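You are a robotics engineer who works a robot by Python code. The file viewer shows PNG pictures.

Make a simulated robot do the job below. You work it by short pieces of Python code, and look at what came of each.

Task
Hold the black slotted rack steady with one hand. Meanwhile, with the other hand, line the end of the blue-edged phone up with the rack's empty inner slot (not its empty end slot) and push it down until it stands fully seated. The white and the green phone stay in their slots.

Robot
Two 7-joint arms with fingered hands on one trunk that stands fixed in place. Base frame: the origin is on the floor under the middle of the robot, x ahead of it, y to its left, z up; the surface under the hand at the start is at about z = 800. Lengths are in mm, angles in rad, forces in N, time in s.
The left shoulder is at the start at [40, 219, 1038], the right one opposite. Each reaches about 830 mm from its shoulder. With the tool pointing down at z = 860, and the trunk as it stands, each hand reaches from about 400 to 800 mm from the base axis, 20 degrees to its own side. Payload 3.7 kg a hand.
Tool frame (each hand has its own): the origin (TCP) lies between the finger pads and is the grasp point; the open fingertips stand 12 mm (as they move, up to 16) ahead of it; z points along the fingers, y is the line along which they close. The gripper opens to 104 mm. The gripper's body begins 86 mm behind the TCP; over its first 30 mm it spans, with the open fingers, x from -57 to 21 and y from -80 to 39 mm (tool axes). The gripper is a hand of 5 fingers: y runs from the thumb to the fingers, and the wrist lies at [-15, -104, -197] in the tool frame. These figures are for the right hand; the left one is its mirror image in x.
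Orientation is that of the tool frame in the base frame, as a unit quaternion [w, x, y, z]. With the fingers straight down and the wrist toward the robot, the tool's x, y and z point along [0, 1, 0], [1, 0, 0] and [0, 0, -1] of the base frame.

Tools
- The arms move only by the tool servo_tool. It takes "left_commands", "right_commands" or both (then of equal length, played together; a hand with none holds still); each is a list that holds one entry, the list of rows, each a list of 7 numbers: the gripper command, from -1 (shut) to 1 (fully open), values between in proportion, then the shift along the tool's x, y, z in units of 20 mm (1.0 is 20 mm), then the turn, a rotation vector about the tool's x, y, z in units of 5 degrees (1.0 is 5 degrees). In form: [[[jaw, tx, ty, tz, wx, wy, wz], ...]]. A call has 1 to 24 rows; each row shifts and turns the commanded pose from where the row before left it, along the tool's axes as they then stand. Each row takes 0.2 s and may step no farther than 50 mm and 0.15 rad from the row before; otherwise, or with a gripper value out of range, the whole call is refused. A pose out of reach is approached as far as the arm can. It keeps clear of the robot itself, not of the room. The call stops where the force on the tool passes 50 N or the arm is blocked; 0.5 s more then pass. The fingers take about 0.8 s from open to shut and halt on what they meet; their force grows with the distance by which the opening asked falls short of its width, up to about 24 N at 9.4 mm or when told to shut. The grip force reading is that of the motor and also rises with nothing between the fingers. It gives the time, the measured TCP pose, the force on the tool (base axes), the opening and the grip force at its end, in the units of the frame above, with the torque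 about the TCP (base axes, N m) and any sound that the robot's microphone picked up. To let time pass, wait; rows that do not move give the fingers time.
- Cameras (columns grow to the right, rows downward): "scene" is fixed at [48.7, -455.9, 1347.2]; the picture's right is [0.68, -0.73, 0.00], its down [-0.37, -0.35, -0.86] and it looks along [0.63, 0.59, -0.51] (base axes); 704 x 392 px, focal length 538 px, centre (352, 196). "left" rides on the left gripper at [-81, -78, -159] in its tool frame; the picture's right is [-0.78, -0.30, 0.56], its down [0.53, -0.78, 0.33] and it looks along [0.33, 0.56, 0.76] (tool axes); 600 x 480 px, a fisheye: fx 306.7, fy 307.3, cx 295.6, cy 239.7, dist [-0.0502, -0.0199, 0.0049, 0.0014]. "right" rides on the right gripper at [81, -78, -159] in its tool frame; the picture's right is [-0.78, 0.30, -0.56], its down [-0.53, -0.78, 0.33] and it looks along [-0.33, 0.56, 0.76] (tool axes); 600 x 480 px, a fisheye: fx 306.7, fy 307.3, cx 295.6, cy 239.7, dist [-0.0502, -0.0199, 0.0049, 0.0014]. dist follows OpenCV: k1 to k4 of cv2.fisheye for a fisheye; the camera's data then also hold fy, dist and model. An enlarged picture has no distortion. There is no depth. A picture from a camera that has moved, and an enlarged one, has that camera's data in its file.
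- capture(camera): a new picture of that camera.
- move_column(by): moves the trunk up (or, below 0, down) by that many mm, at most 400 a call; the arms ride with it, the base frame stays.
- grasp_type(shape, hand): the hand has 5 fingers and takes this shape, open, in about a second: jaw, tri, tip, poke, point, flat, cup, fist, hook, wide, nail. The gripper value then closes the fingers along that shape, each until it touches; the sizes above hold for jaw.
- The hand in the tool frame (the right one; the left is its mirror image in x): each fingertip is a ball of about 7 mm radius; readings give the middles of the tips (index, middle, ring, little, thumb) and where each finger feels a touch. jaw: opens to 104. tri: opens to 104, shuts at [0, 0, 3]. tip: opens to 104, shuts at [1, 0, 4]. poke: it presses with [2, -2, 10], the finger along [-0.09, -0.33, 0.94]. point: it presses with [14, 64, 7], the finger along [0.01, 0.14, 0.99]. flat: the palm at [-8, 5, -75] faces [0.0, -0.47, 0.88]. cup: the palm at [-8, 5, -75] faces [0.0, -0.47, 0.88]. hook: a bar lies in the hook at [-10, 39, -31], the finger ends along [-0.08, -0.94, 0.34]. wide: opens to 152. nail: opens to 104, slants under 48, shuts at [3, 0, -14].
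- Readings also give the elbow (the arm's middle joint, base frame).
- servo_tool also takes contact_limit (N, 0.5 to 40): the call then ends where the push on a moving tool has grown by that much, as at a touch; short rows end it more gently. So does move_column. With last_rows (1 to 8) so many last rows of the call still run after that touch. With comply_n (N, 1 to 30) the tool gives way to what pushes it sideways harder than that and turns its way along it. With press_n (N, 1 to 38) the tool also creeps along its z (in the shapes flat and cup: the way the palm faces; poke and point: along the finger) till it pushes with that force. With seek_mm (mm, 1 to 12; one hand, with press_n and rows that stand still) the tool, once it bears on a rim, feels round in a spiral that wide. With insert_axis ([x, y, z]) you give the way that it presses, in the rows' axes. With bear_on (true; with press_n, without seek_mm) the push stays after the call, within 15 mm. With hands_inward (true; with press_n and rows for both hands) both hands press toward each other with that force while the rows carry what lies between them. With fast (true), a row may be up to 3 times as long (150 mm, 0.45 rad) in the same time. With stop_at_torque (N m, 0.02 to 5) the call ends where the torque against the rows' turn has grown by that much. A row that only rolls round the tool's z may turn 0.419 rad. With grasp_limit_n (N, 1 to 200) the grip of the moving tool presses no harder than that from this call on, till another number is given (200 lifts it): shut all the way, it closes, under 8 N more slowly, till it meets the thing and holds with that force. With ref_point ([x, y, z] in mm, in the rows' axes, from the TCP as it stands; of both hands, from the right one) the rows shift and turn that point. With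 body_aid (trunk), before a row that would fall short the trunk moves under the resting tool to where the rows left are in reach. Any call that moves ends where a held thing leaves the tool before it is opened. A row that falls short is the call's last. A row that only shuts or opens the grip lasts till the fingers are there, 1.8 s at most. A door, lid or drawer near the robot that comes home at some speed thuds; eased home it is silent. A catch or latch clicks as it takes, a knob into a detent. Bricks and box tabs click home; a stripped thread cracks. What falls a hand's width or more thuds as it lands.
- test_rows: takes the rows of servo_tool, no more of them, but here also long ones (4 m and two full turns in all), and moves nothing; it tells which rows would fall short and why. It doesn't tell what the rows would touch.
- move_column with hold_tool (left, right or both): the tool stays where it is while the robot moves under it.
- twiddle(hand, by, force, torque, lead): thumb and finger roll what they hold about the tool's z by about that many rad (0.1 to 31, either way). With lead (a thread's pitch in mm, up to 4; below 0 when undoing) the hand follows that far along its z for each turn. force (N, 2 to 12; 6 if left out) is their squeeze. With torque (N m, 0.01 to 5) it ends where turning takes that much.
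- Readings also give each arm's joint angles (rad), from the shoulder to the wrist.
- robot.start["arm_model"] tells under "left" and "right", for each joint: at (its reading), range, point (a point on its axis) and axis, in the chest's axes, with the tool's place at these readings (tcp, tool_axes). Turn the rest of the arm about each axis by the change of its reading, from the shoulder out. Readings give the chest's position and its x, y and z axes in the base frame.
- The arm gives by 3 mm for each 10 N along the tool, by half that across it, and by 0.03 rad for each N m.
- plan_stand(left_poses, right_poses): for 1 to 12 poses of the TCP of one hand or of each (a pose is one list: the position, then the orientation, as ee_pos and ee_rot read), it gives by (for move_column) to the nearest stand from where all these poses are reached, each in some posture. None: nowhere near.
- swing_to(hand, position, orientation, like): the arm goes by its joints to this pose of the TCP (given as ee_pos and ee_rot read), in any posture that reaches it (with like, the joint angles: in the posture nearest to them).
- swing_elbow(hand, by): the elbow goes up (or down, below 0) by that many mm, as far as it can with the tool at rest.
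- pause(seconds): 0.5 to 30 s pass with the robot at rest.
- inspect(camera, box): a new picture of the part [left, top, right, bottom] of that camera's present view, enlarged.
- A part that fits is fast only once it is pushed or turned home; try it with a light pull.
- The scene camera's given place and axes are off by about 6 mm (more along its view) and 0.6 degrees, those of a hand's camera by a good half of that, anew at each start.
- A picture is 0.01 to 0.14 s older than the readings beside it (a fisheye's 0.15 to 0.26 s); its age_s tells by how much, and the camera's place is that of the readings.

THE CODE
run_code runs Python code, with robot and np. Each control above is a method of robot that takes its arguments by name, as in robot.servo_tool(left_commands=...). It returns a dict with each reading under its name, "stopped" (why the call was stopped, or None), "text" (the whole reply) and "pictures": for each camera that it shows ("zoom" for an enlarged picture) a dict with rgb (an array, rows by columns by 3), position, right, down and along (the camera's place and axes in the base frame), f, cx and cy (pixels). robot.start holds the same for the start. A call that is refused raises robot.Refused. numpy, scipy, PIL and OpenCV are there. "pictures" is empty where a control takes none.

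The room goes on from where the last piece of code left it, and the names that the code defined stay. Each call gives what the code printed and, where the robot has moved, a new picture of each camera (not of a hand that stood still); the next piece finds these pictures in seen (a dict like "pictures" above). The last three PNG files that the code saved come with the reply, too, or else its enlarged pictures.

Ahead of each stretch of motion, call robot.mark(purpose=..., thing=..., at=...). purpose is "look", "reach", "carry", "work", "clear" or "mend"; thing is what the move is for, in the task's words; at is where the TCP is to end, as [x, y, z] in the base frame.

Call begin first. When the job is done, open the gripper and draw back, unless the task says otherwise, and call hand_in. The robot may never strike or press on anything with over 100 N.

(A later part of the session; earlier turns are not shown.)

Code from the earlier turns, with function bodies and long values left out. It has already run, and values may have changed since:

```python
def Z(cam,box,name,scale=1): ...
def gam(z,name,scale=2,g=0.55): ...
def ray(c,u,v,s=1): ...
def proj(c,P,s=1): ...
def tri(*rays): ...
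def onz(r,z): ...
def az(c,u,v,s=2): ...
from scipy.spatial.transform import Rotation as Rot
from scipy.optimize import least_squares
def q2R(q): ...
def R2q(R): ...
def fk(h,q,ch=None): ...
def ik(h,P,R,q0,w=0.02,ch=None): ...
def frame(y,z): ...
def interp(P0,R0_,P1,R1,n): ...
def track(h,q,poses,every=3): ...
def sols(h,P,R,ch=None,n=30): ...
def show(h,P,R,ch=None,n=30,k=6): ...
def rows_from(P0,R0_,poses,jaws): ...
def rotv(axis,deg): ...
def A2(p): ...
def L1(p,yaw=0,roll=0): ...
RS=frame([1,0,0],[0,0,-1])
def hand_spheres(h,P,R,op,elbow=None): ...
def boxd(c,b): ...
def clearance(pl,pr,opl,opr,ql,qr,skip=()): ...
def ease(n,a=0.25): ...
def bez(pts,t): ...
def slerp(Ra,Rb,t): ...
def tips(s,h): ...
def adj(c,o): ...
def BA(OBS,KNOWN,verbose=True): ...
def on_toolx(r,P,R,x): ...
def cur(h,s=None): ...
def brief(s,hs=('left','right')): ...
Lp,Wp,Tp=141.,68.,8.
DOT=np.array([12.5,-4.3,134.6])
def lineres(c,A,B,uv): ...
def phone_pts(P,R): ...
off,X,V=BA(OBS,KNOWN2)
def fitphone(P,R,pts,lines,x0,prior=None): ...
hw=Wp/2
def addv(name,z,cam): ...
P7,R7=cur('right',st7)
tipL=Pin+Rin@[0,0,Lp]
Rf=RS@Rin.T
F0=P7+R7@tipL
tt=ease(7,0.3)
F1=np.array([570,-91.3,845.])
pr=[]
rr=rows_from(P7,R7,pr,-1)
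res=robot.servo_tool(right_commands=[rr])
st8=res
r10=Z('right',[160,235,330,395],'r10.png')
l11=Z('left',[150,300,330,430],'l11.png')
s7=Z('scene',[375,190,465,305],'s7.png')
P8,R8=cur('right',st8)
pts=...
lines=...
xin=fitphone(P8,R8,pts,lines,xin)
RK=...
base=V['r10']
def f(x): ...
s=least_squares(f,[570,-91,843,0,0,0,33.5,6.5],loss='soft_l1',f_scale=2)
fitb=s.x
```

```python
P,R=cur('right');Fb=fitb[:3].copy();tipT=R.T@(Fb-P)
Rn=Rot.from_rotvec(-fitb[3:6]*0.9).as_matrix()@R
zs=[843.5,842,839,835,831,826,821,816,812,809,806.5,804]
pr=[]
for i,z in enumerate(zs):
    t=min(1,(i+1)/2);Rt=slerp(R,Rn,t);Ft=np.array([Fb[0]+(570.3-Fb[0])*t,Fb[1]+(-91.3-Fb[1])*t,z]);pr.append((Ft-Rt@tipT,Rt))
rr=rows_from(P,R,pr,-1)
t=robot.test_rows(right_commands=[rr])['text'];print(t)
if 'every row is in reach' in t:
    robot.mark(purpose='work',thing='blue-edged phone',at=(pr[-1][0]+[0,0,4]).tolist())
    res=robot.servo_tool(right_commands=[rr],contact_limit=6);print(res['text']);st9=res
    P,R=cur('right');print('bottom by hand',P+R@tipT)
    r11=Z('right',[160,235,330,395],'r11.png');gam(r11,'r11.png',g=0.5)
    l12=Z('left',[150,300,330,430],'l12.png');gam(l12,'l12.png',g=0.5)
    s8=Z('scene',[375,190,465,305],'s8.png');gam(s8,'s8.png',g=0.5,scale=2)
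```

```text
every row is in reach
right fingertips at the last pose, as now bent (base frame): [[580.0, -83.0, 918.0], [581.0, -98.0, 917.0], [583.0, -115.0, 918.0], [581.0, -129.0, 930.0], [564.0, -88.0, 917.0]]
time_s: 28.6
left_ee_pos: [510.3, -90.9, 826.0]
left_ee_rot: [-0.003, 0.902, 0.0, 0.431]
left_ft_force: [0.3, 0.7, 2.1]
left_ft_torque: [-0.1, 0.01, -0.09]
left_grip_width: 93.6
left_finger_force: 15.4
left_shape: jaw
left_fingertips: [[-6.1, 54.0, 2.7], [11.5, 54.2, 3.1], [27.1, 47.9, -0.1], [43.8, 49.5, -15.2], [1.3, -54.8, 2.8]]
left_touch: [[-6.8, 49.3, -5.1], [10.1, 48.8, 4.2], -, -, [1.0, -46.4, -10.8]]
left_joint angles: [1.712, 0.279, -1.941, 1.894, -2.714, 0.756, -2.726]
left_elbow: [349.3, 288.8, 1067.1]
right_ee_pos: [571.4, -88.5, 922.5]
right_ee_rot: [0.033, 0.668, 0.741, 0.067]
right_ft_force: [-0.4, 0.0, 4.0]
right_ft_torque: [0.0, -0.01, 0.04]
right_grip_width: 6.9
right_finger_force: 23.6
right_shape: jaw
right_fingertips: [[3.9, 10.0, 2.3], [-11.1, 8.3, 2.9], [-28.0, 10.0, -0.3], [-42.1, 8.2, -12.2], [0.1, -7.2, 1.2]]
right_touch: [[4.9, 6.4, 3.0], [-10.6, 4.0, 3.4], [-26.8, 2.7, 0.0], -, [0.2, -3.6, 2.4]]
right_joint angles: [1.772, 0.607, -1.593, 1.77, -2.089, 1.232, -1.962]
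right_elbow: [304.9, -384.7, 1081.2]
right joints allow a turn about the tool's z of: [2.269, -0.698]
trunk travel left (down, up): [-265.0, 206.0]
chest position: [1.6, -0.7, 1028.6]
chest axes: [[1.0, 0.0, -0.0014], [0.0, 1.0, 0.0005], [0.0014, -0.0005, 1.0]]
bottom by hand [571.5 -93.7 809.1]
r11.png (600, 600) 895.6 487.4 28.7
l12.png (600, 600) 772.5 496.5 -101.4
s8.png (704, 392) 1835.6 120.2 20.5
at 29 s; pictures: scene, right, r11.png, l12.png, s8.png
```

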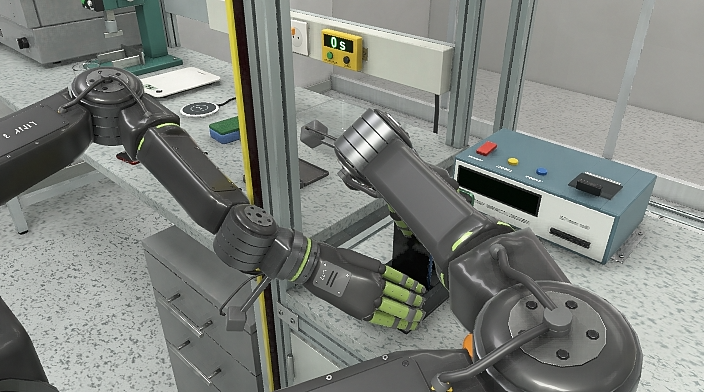

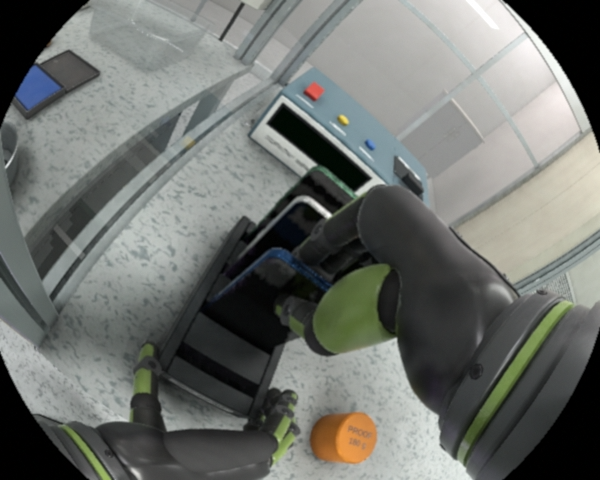

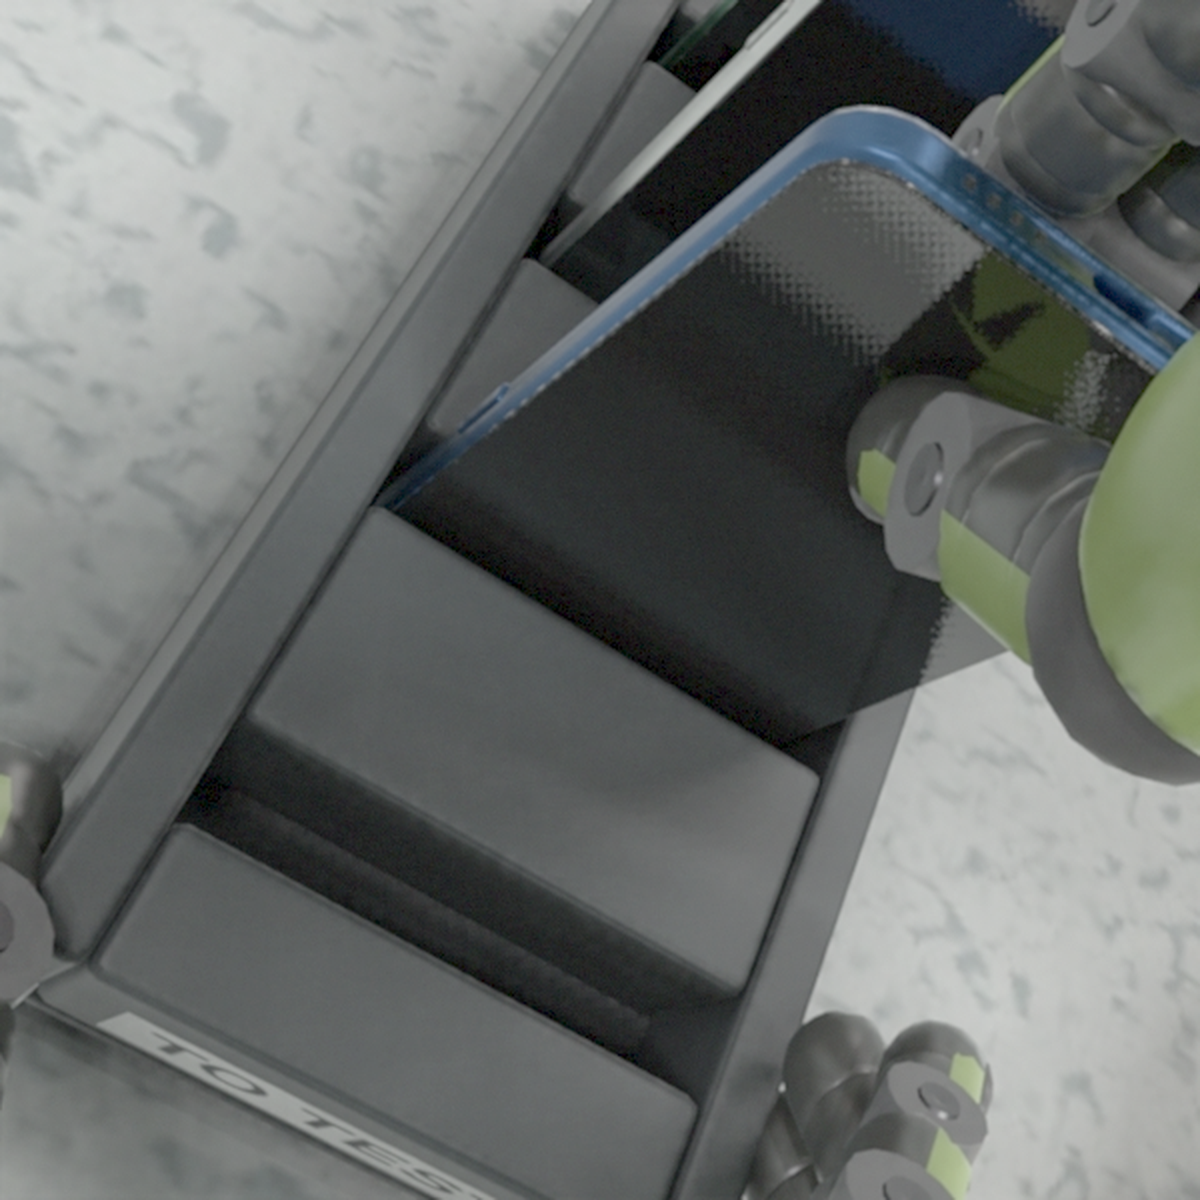

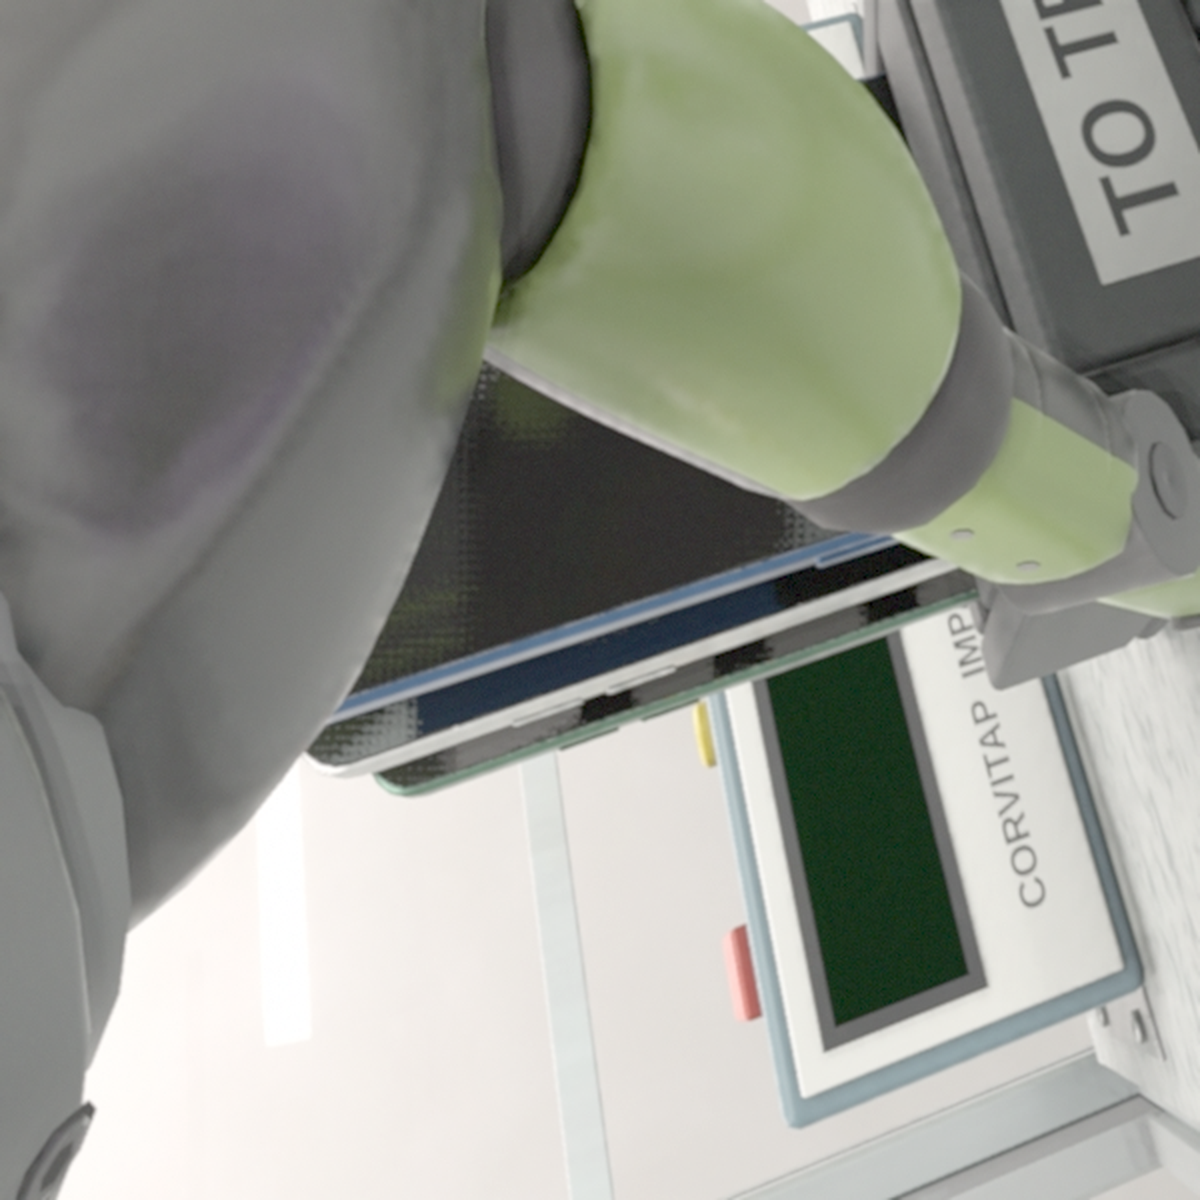

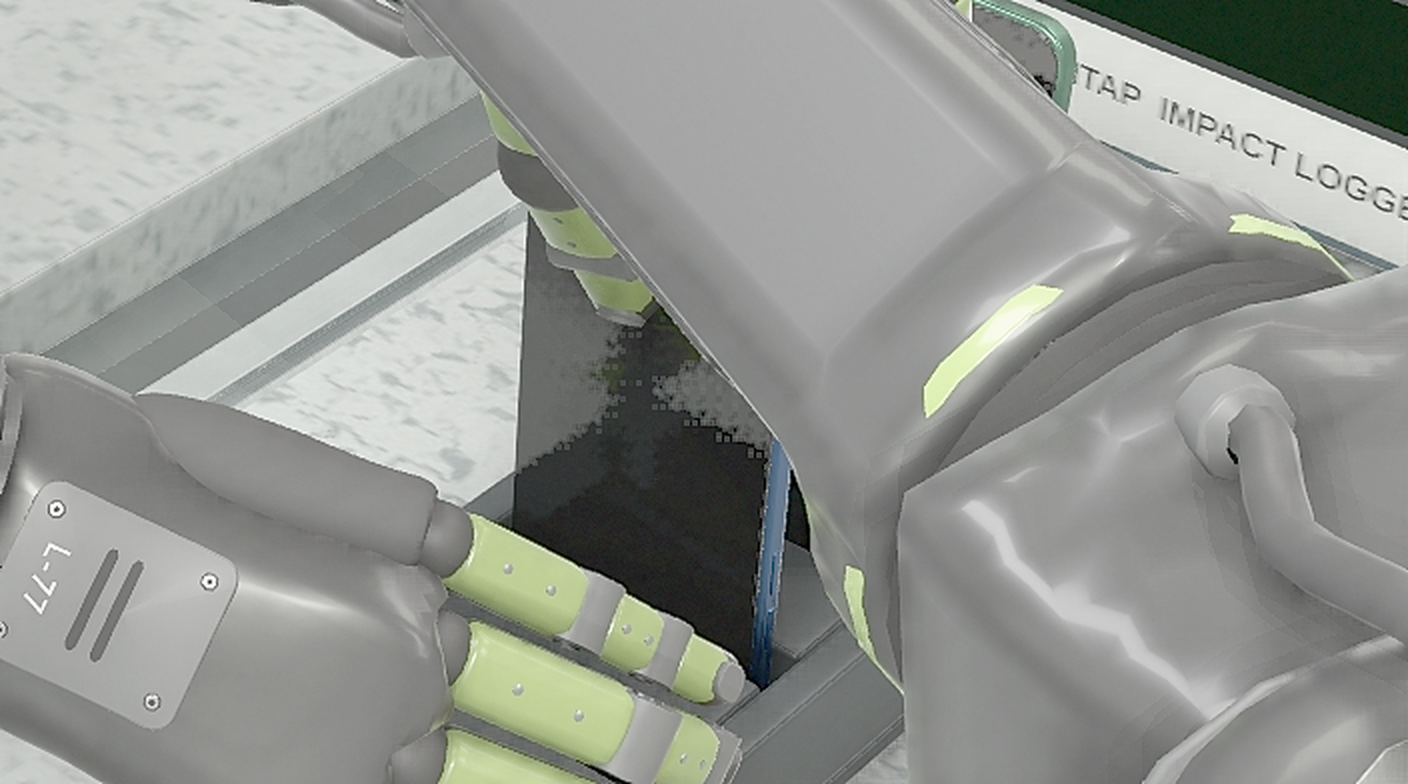

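```python
addv('r11',r11,'right')
def onx(r,x): p,dd=r; return p+dd*(x-p[0])/dd[0]
print('end slot feature',[onx(ray(V['r11'],*p,2),531.5) for p in [(250,715),(230,790),(650,1012),(650,1035),(735,990)]])
P,R=cur('right');axis=(R.T@np.array([0,0,-1.])).tolist()
robot.mark(purpose='work',thing='blue-edged phone',at=(P-[0,0,1]).tolist())
res=robot.servo_tool(right_commands=[[[-1,0,0,0,0,0,0]]*6],press_n=12,insert_axis=axis);print(res['text']);st10=res
P,R=cur('right');print('bottom by hand',P+R@tipT)
l13=Z('left',[150,300,330,430],'l13.png');gam(l13,'l13.png',g=0.5)
r12=Z('right',[160,235,330,395],'r12.png');gam(r12,'r12.png',g=0.4)
```

```text
end slot feature [array([531.5, -54.9, 832.9]), array([531.5, -62.1, 801.6]), array([ 531.5, -128.7,  807.8]), array([ 531.5, -134. ,  798.1]), array([ 531.5, -128. ,  834.7])]
time_s: 30.1
left_ee_pos: [509.5, -90.5, 826.0]
left_ee_rot: [-0.003, 0.902, 0.0, 0.431]
left_ft_force: [0.2, 1.0, 3.2]
left_mean force: [0.62, 0.43, 2.61]
left_ft_torque: [-0.18, 0.02, 0.01]
left_grip_width: 93.7
left_finger_force: 15.8
left_shape: jaw
left_fingertips: [[-6.1, 54.0, 2.7], [12.0, 54.3, 2.8], [27.1, 47.9, -0.1], [43.8, 49.5, -15.2], [1.3, -54.8, 2.8]]
left_touch: [[-5.7, 49.2, -4.9], [12.2, 49.6, 4.2], -, -, [0.8, -47.3, -11.4]]
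left_joint angles: [1.709, 0.279, -1.941, 1.89, -2.716, 0.754, -2.726]
left_elbow: [347.2, 288.0, 1064.6]
right_ee_pos: [569.8, -88.0, 921.2]
right_ee_rot: [0.037, 0.667, 0.741, 0.069]
right_ft_force: [-1.0, -0.7, 9.9]
right_mean force: [-0.11, -1.15, 8.54]
right_ft_torque: [0.03, 0.01, -0.02]
right_grip_width: 6.8
right_finger_force: 24.1
right_shape: jaw
right_fingertips: [[7.5, 9.4, 3.9], [-11.1, 8.3, 2.9], [-28.1, 9.0, 0.8], [-42.1, 8.2, -12.2], [0.8, -7.2, 0.6]]
right_touch: [[9.0, 6.0, 3.3], [-10.2, 4.2, 2.1], [-26.9, 3.8, 0.2], -, [1.4, -2.2, 1.4]]
right_joint angles: [1.768, 0.609, -1.595, 1.772, -2.103, 1.227, -1.96]
right_elbow: [310.8, -382.9, 1077.4]
right joints allow a turn about the tool's z of: [2.269, -0.698]
trunk travel left (down, up): [-265.0, 206.0]
chest position: [0.1, -0.8, 1027.5]
chest axes: [[1.0, -0.0001, -0.0006], [0.0001, 1.0, 0.0006], [0.0006, -0.0006, 1.0]]
bottom by hand [570.9 -93.4 807.8]
l13.png (600, 600) 772.5 496.5 -101.4
r12.png (600, 600) 895.6 487.4 28.7
at 30 s; pictures: scene, l13.png, r12.png
```

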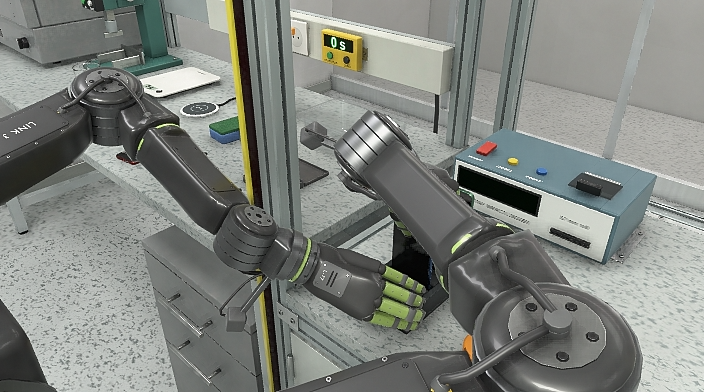

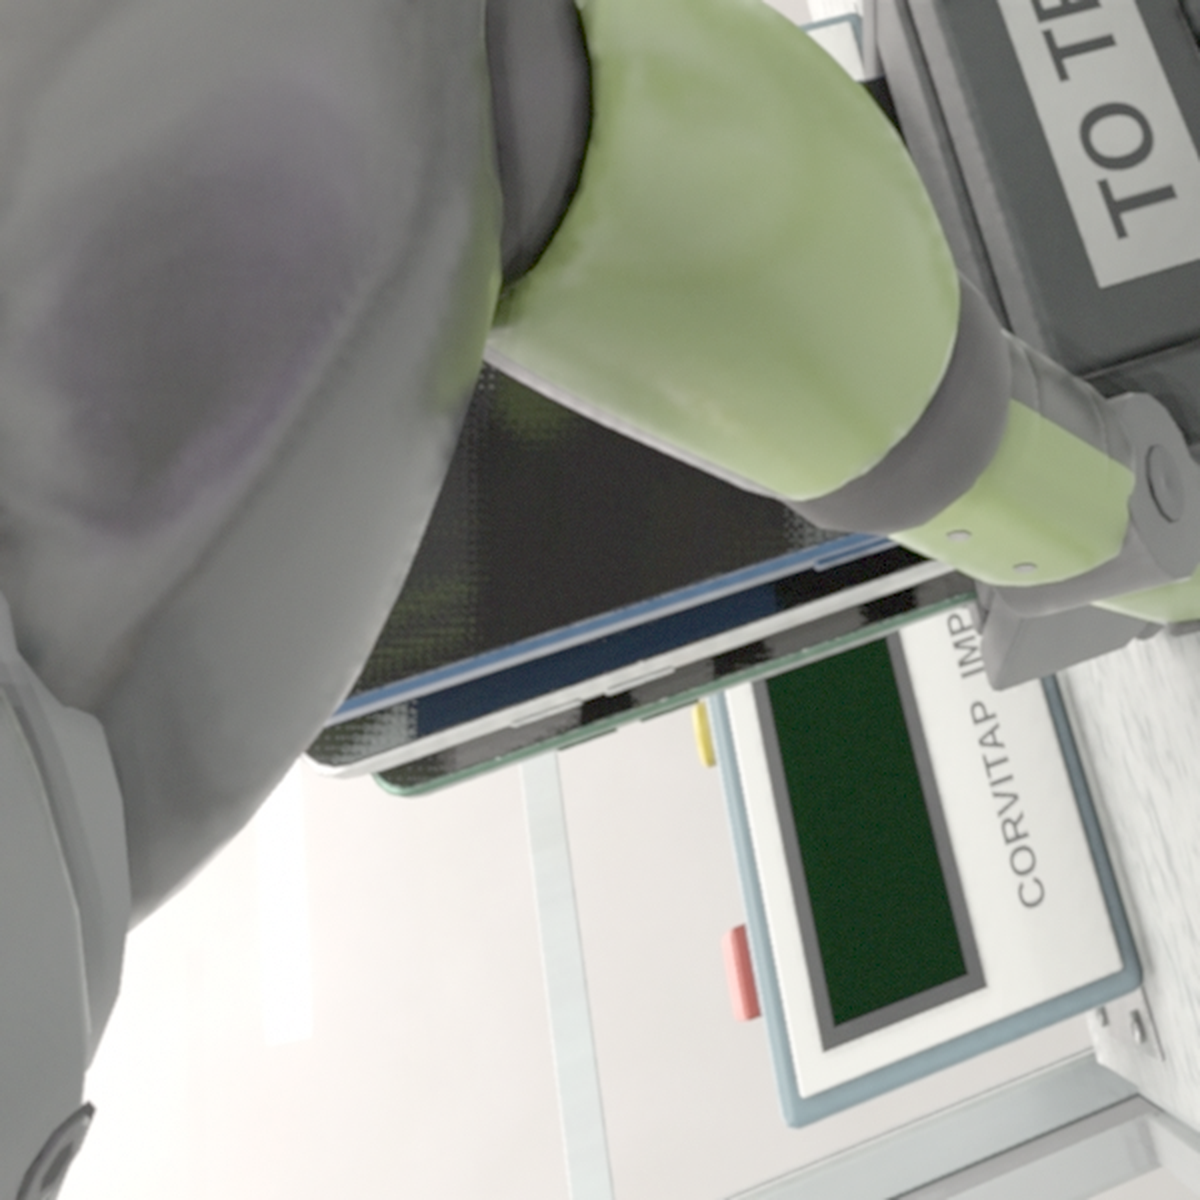

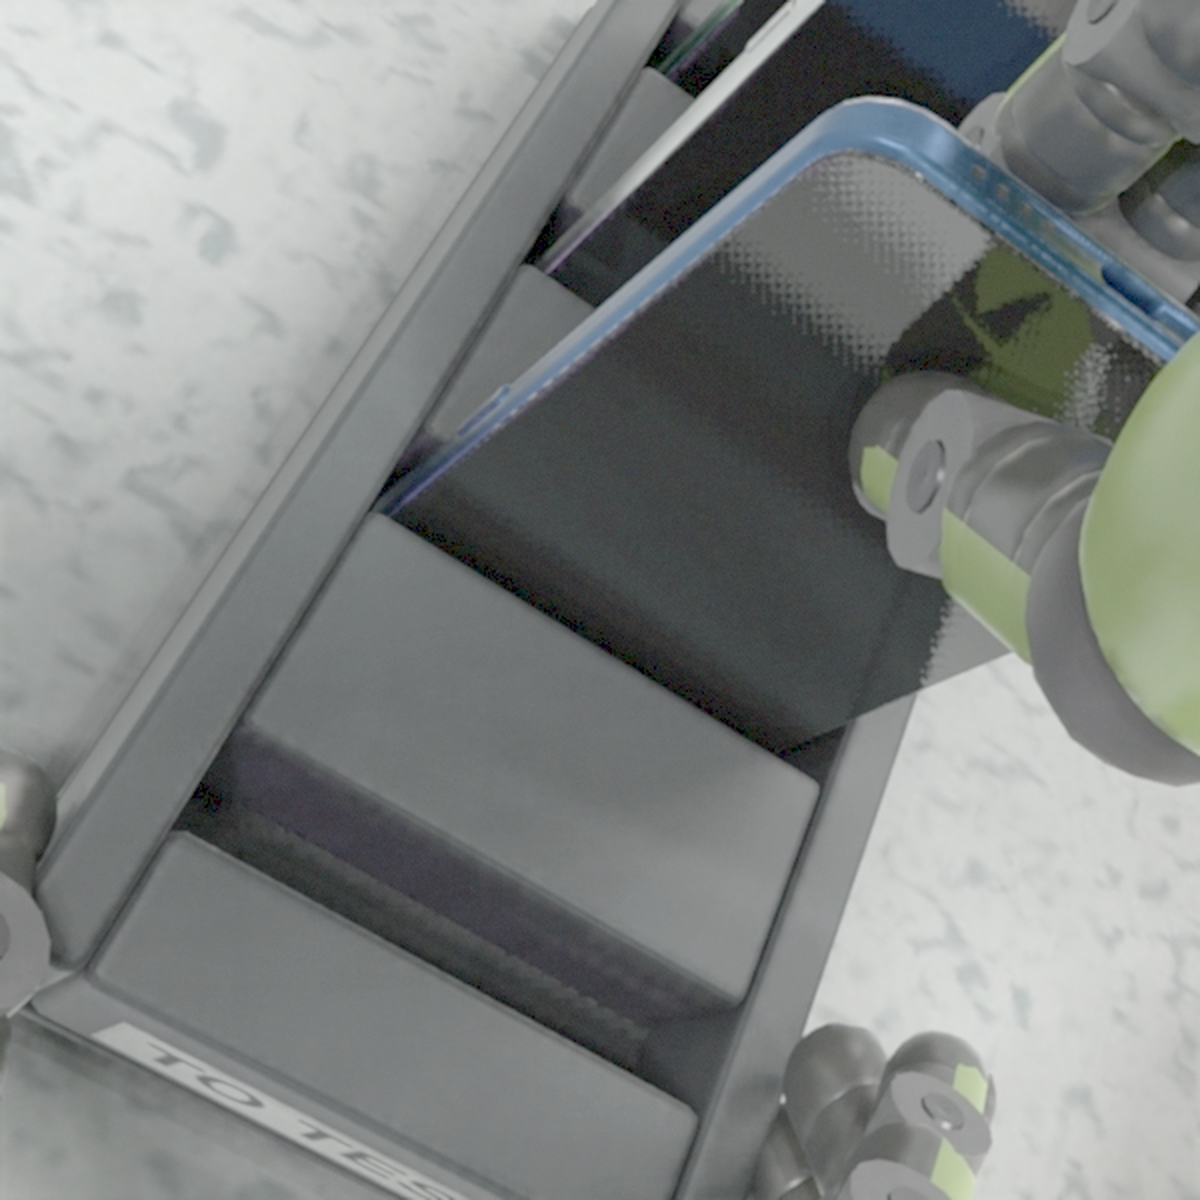

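```python
P,R=cur('right')
E=np.array([535,-235,1055.])
way=[P+[0,0,2.5],P+[-0.5,0,3.5],P+[-1,0,5],P+[-1,0,13],P+[-1,0,26],P+[-1,0,42],P+[-2,-3,60]]
b=[bez([way[-1],way[-1]+[-3,-15,55],E],t) for t in [0.17,0.34,0.5,0.65,0.79,0.9,0.97,1]]
pr=[(w,R) for w in way]+[(w,slerp(R,RS,(i+1)/8)) for i,w in enumerate(b)]
op=[14,22,22,22,22,22,26]+[36,50,64,78,90,100,104,104]
ql,qr=clearance([cur('left')]*len(pr),pr,[96]*len(pr),op,np.array(res['left_joint angles']),np.array(res['right_joint angles']),skip=('blue','rack','table'))
print([round(min(boxd(c,([564,-126,808],[576,-57,950]))-r for c,r,n in hand_spheres('right',*q,o))) for q,o in zip(pr,op)])
rr=rows_from(P,R,pr,[o/52-1 for o in op])
t=robot.test_rows(right_commands=[rr])['text'];print(t)
if 'every row is in reach' in t:
    robot.mark(purpose='clear',thing='blue-edged phone',at=E.tolist())
    res=robot.servo_tool(right_commands=[rr]);print(res['text']);st11=res
    s9=Z('scene',[370,170,500,320],'s9.png');gam(s9,'s9.png',g=0.55,scale=2)
    r13=Z('right',[40,130,230,330],'r13.png');gam(r13,'r13.png',g=0.55)
    l14=Z('left',[150,300,330,430],'l14.png');gam(l14,'l14.png',g=0.5)
```

```text
{('L', 'post'): (22, 'wrist', 14), ('L', 'side'): (60, 'wrist', 0), ('L', 'proof'): (54, 'finger', 0), ('R', 'post'): (46, 'cam', 5), ('R', 'side'): (53, 'cam', 0), ('R', 'white'): (0, 'finger', 1), 'LR': (52, 'palm/thumb', 1)}
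[-1, 3, 2, 2, 2, 7, 22, 40, 59, 73, 86, 103, 120, 132, 138]
every row is in reach
right fingertips at the last pose, as now bent (base frame): [[547.0, -227.0, 1044.0], [546.0, -246.0, 1045.0], [546.0, -263.0, 1047.0], [545.0, -277.0, 1060.0], [530.0, -234.0, 1047.0]]
time_s: 33.5
left_ee_pos: [509.6, -90.6, 826.0]
left_ee_rot: [-0.002, 0.902, -0.001, 0.431]
left_ft_force: [-0.1, 0.9, 3.1]
left_ft_torque: [-0.12, 0.01, -0.09]
left_grip_width: 93.5
left_finger_force: 16.5
left_shape: jaw
left_fingertips: [[-6.1, 54.0, 2.7], [12.0, 54.3, 2.8], [27.1, 47.9, -0.1], [43.8, 49.5, -15.2], [1.3, -54.8, 2.8]]
left_touch: [[-5.4, 49.2, -5.1], [12.2, 49.3, 3.9], -, -, [0.4, -47.5, -11.1]]
left_joint angles: [1.71, 0.279, -1.941, 1.894, -2.714, 0.756, -2.726]
left_elbow: [349.6, 286.5, 1062.1]
right_ee_pos: [537.1, -235.7, 1048.3]
right_ee_rot: [-0.002, 0.705, 0.709, 0.001]
right_ft_force: [0.2, 0.4, -0.1]
right_ft_torque: [-0.02, 0.01, -0.02]
right_grip_width: 101.3
right_finger_force: 0.0
right_shape: jaw
right_fingertips: [[5.6, 57.6, 1.7], [-10.9, 59.4, 3.8], [-27.7, 60.4, -0.1], [-42.4, 56.6, -18.3], [-0.6, -60.0, 1.2]]
right_joint angles: [1.997, 0.84, -1.452, 1.621, -1.712, 1.531, -2.37]
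right_elbow: [243.7, -442.2, 1122.8]
right joints allow a turn about the tool's z of: [1.92, -0.524]
trunk travel left (down, up): [-265.0, 206.0]
chest position: [0.8, -0.3, 1027.1]
chest axes: [[1.0, 0.0, -0.0016], [0.0, 1.0, 0.0009], [0.0016, -0.0009, 1.0]]
s9.png (704, 392) 1407.3 135.1 67.9
r13.png (600, 600) 543.3 718.1 331.3
l14.png (600, 600) 772.5 496.5 -101.4
at 34 s; pictures: scene, right, s9.png, r13.png, l14.png
```

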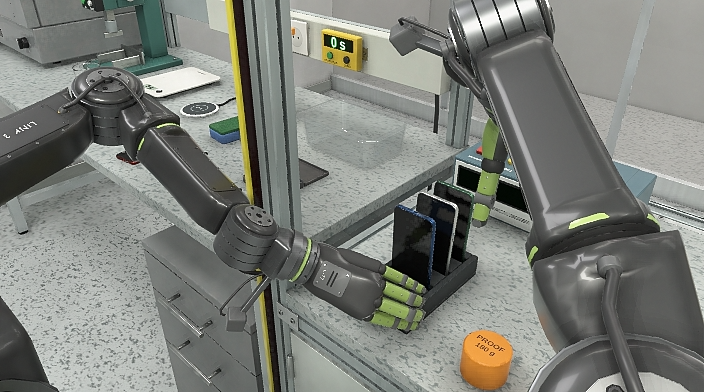

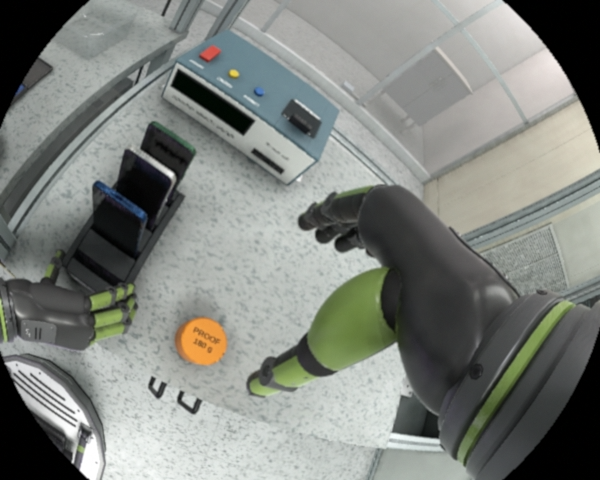

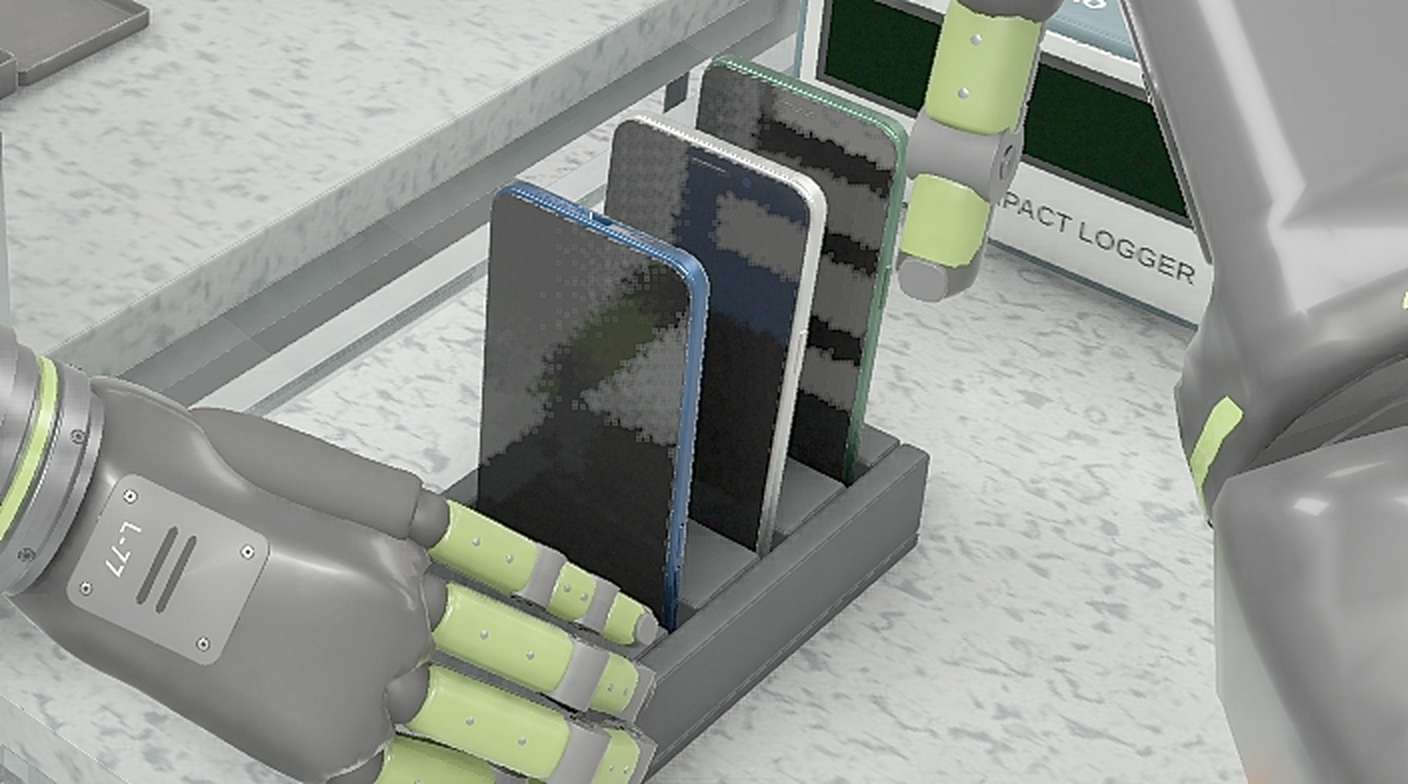

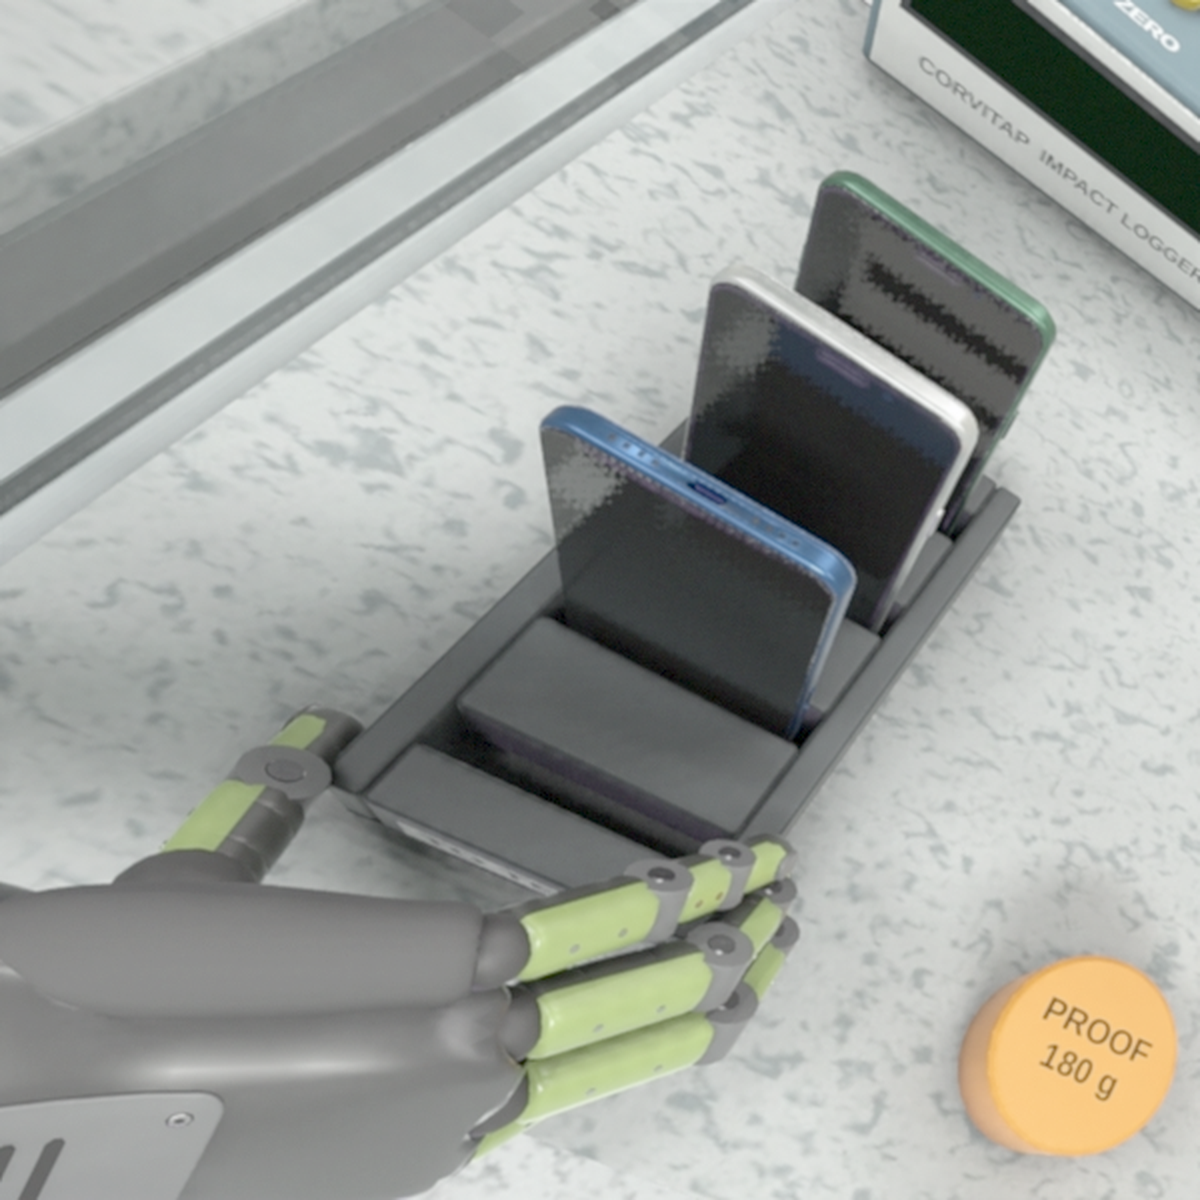

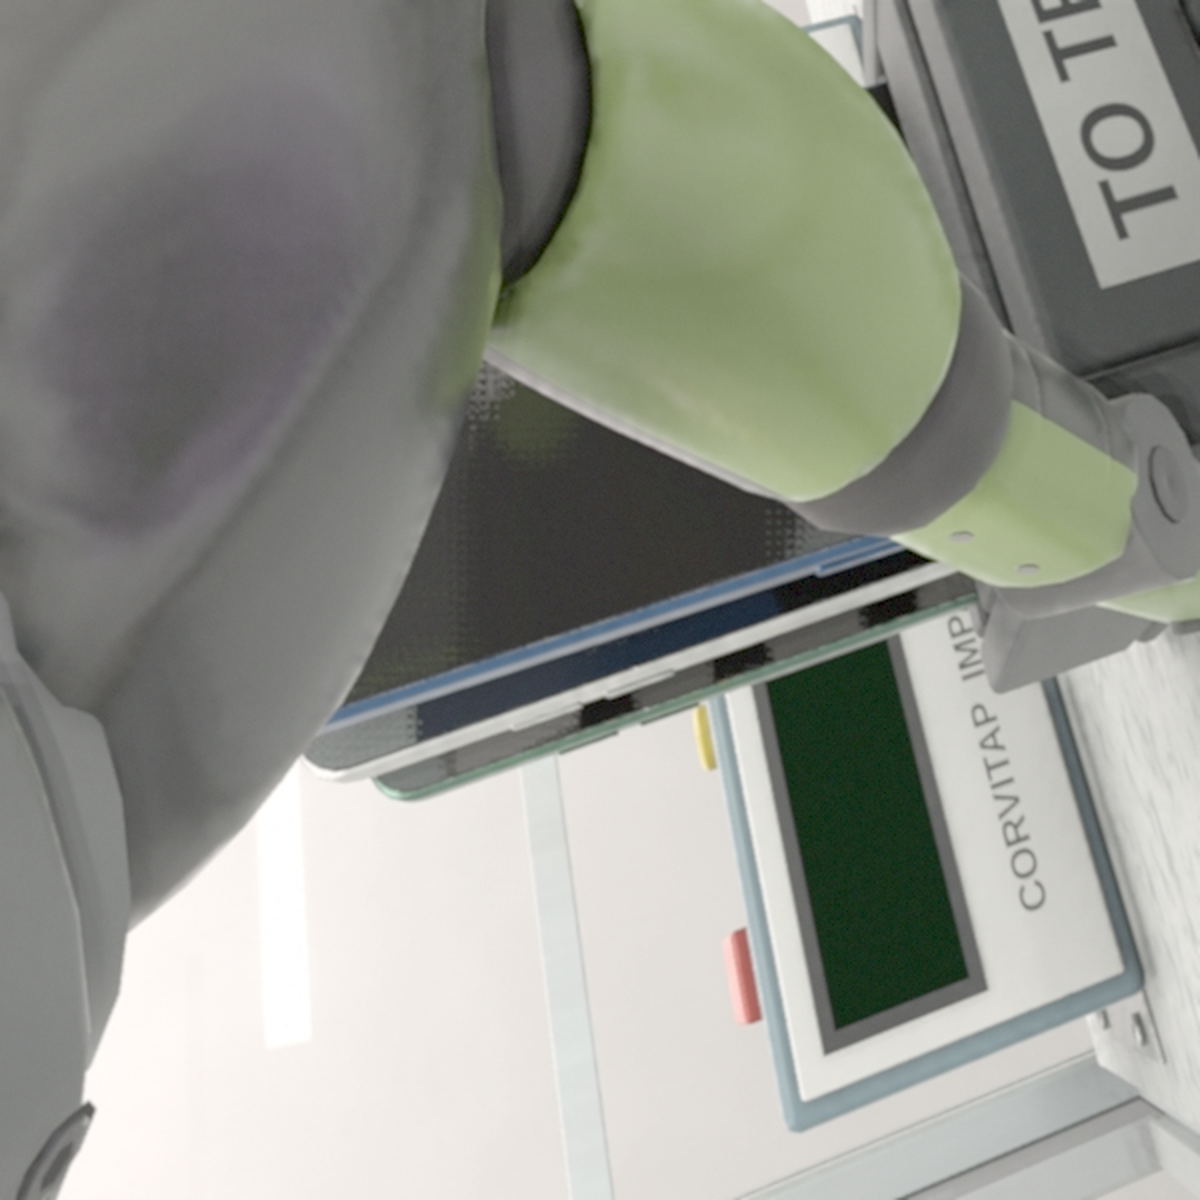

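```python
addv('s9',s9,'scene');addv('r13',r13,'right')
pb=tri(ray(V['s9'],603,222,2),ray(V['r13'],707,491,2));print('blue top',pb)
print('white top',tri(ray(V['s9'],722,152,2),ray(V['r13'],853,338,2)),'green top',tri(ray(V['s9'],807,91,2),ray(V['r13'],945,243,2)))
if pb[0][2]<952:
    Pl,Rl=cur('left');zl=Rl[:,2]
    E=np.array([415,-80,915.])
    way=[Pl+[0,0,0.5],Pl+[0,0,0.7],Pl-2*zl,Pl-9*zl,Pl-21*zl]
    way+=[bez([way[-1],way[-1]-45*zl,E],t) for t in [0.18,0.38,0.58,0.76,0.9,1]]
    pl=[(w,Rl) for w in way]
    clearance(pl,[cur('right')]*len(pl),[104]*len(pl),[104]*len(pl),np.array(res['left_joint angles']),np.array(res['right_joint angles']),skip=('blue','rack'))
    rl=rows_from(Pl,Rl,pl,1)
    t=robot.test_rows(left_commands=[rl])['text'];print(t)
    if 'every row is in reach' in t:
        robot.mark(purpose='clear',thing='black slotted rack',at=E.tolist())
        res=robot.servo_tool(left_commands=[rl]);print(res['text'])
        s10=Z('scene',[370,170,500,340],'s10.png');gam(s10,'s10.png',g=0.55,scale=2)
        r14=Z('right',[40,110,230,330],'r14.png');gam(r14,'r14.png',g=0.55)
```

```text
blue top (array([572.1, -90.5, 947.9]), [1.1, 1.1])
white top (array([629.9, -88.6, 943.1]), [0.8, 0.8]) green top (array([670.4, -89.2, 945.7]), [0.9, 0.9])
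{('L', 'post'): (21, 'wrist', 0), ('L', 'side'): (60, 'wrist', 1), ('L', 'table'): (13, 'finger', 1), ('L', 'proof'): (51, 'finger', 0)}
every row is in reach
left fingertips at the last pose, as now bent (base frame): [[415.0, -136.0, 907.0], [426.0, -135.0, 921.0], [433.0, -130.0, 935.0], [431.0, -131.0, 957.0], [419.0, -27.0, 914.0]]
time_s: 37.1
left_ee_pos: [415.8, -80.6, 913.4]
left_ee_rot: [-0.005, 0.902, 0.001, 0.431]
left_ft_force: [-0.8, -0.4, 1.1]
left_ft_torque: [0.01, 0.02, 0.02]
left_grip_width: 100.6
left_finger_force: 0.1
left_shape: jaw
left_fingertips: [[-5.9, 58.6, 1.7], [11.3, 59.4, 4.0], [28.0, 59.4, -0.1], [43.3, 57.2, -18.8], [-0.6, -59.2, 0.5]]
left_joint angles: [1.941, 0.311, -1.806, 2.238, -2.485, 1.011, -2.655]
left_elbow: [328.3, 298.0, 1135.3]
right_ee_pos: [537.1, -235.7, 1048.0]
right_ee_rot: [-0.002, 0.705, 0.709, 0.001]
right_ft_force: [-0.3, 0.0, -0.1]
right_ft_torque: [0.0, -0.03, 0.03]
right_grip_width: 101.3
right_finger_force: 0.1
right_shape: jaw
right_fingertips: [[5.6, 57.6, 1.7], [-10.9, 59.4, 3.8], [-27.7, 60.4, -0.1], [-42.4, 56.6, -18.3], [-0.6, -60.0, 1.2]]
right_joint angles: [1.997, 0.838, -1.452, 1.621, -1.714, 1.531, -2.368]
right_elbow: [245.9, -440.6, 1123.1]
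left joints allow a turn about the tool's z of: [0.349, -0.524]
trunk travel left (down, up): [-265.0, 206.0]
chest position: [0.6, -0.6, 1027.1]
chest axes: [[1.0, 0.0, -0.0013], [0.0, 1.0, 0.0012], [0.0013, -0.0012, 1.0]]
s10.png (704, 392) 1241.7 160.6 60.0
r14.png (600, 600) 515.7 712.3 364.1
at 37 s; pictures: scene, left, s10.png, r14.png
```

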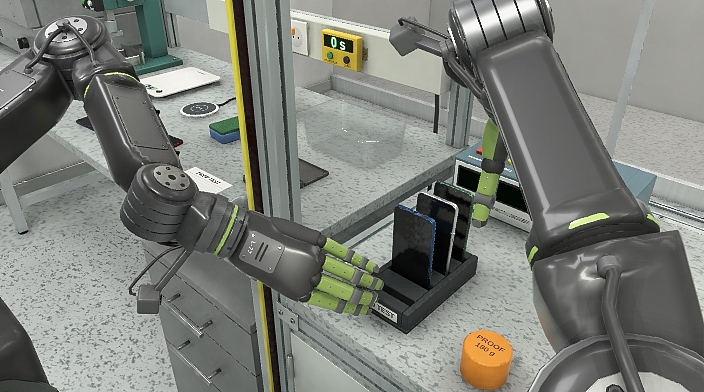

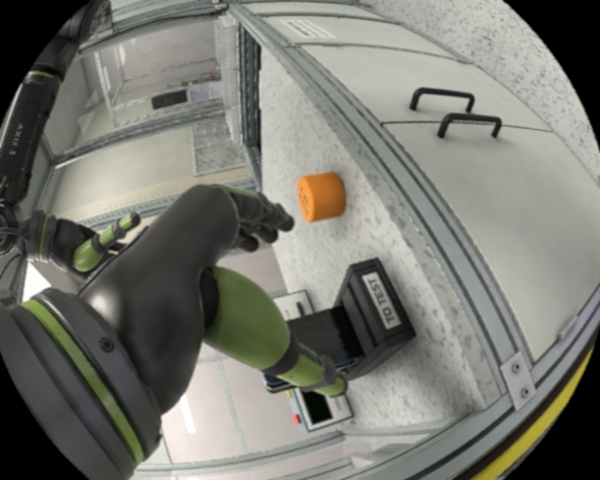

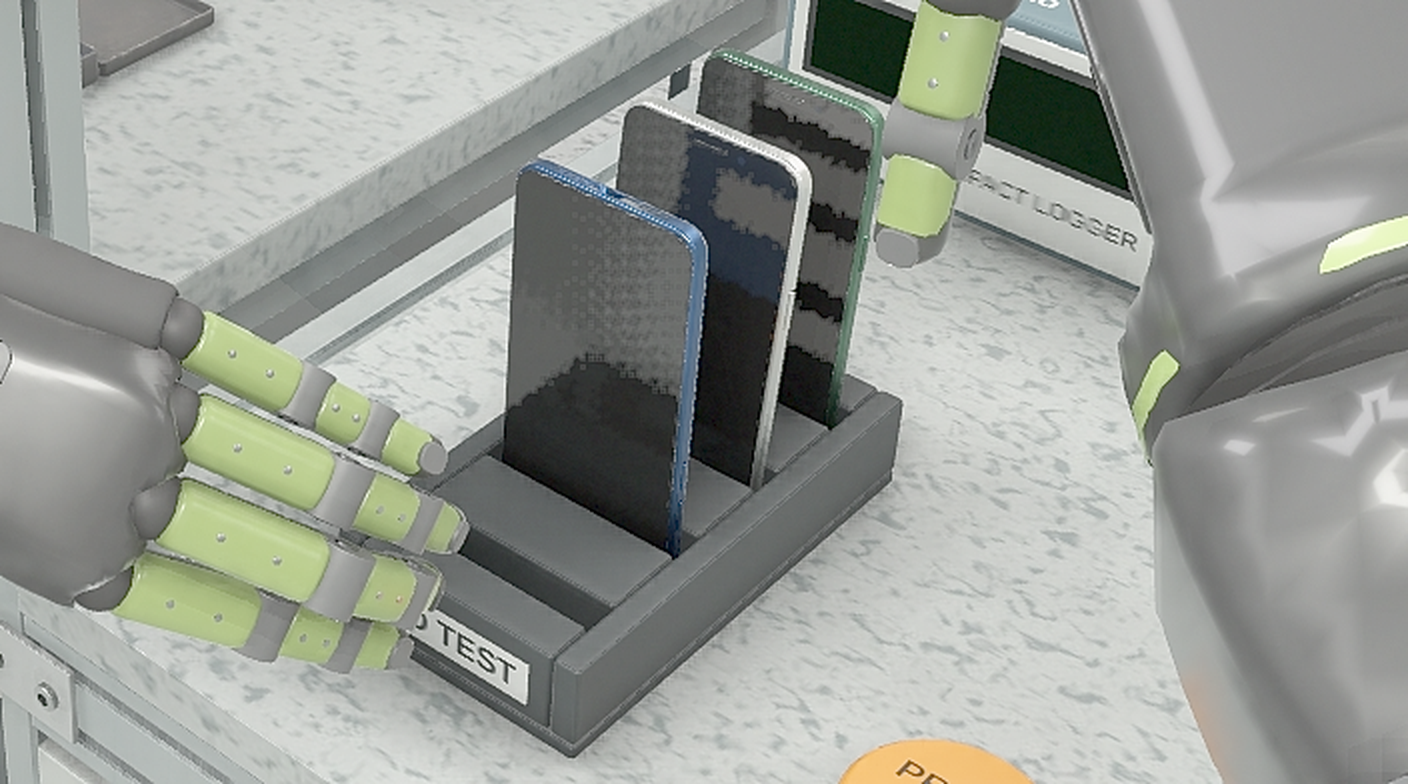

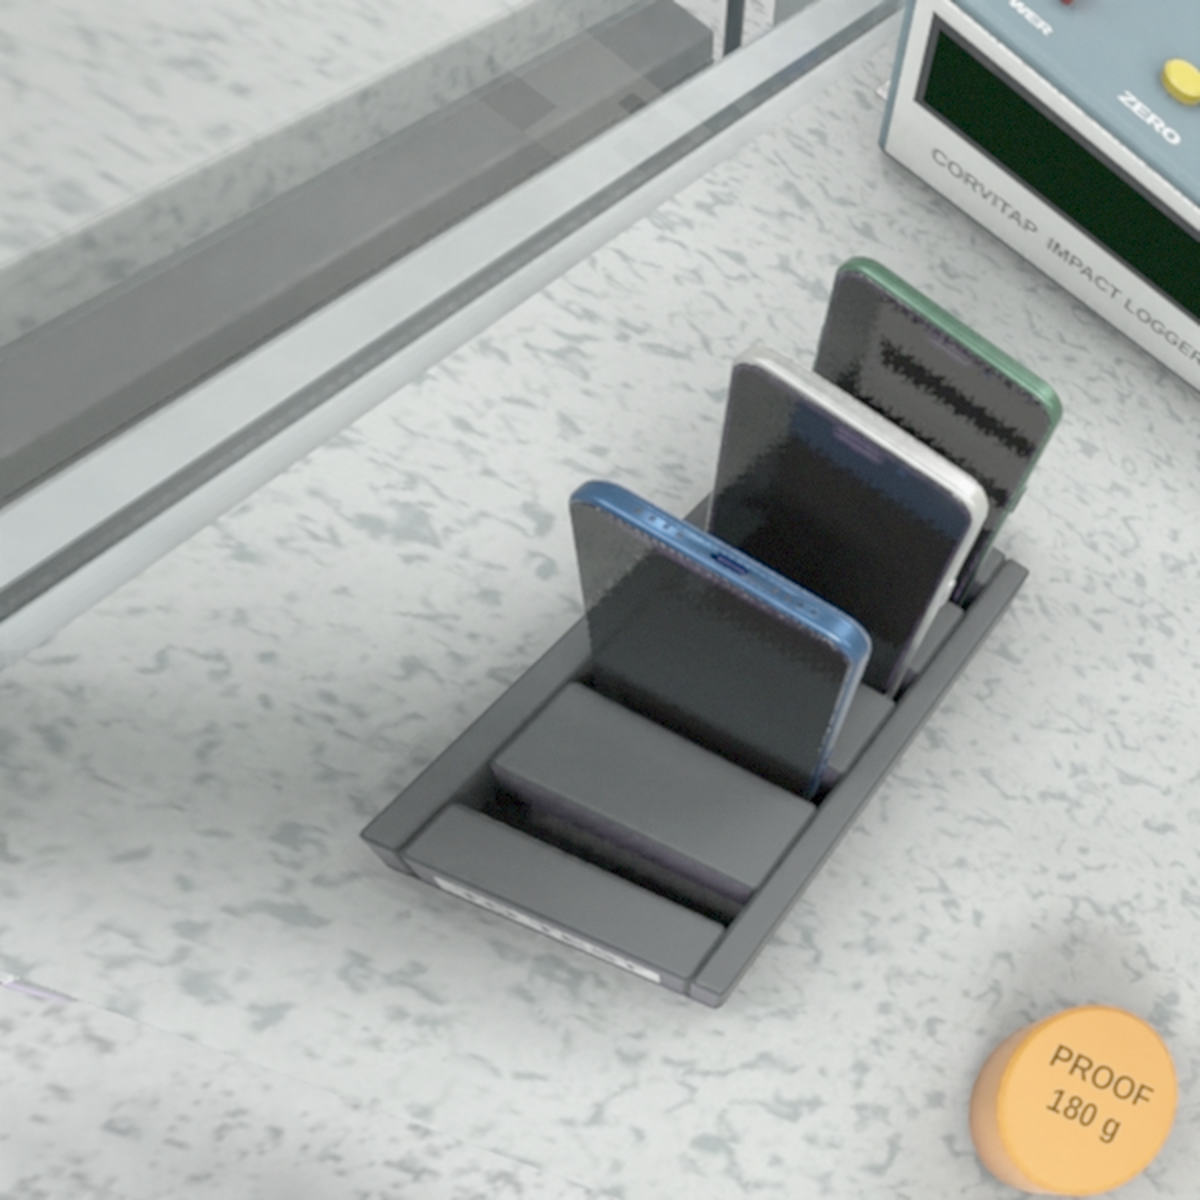

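Request:
hand_in()

```text
Handed in.
```

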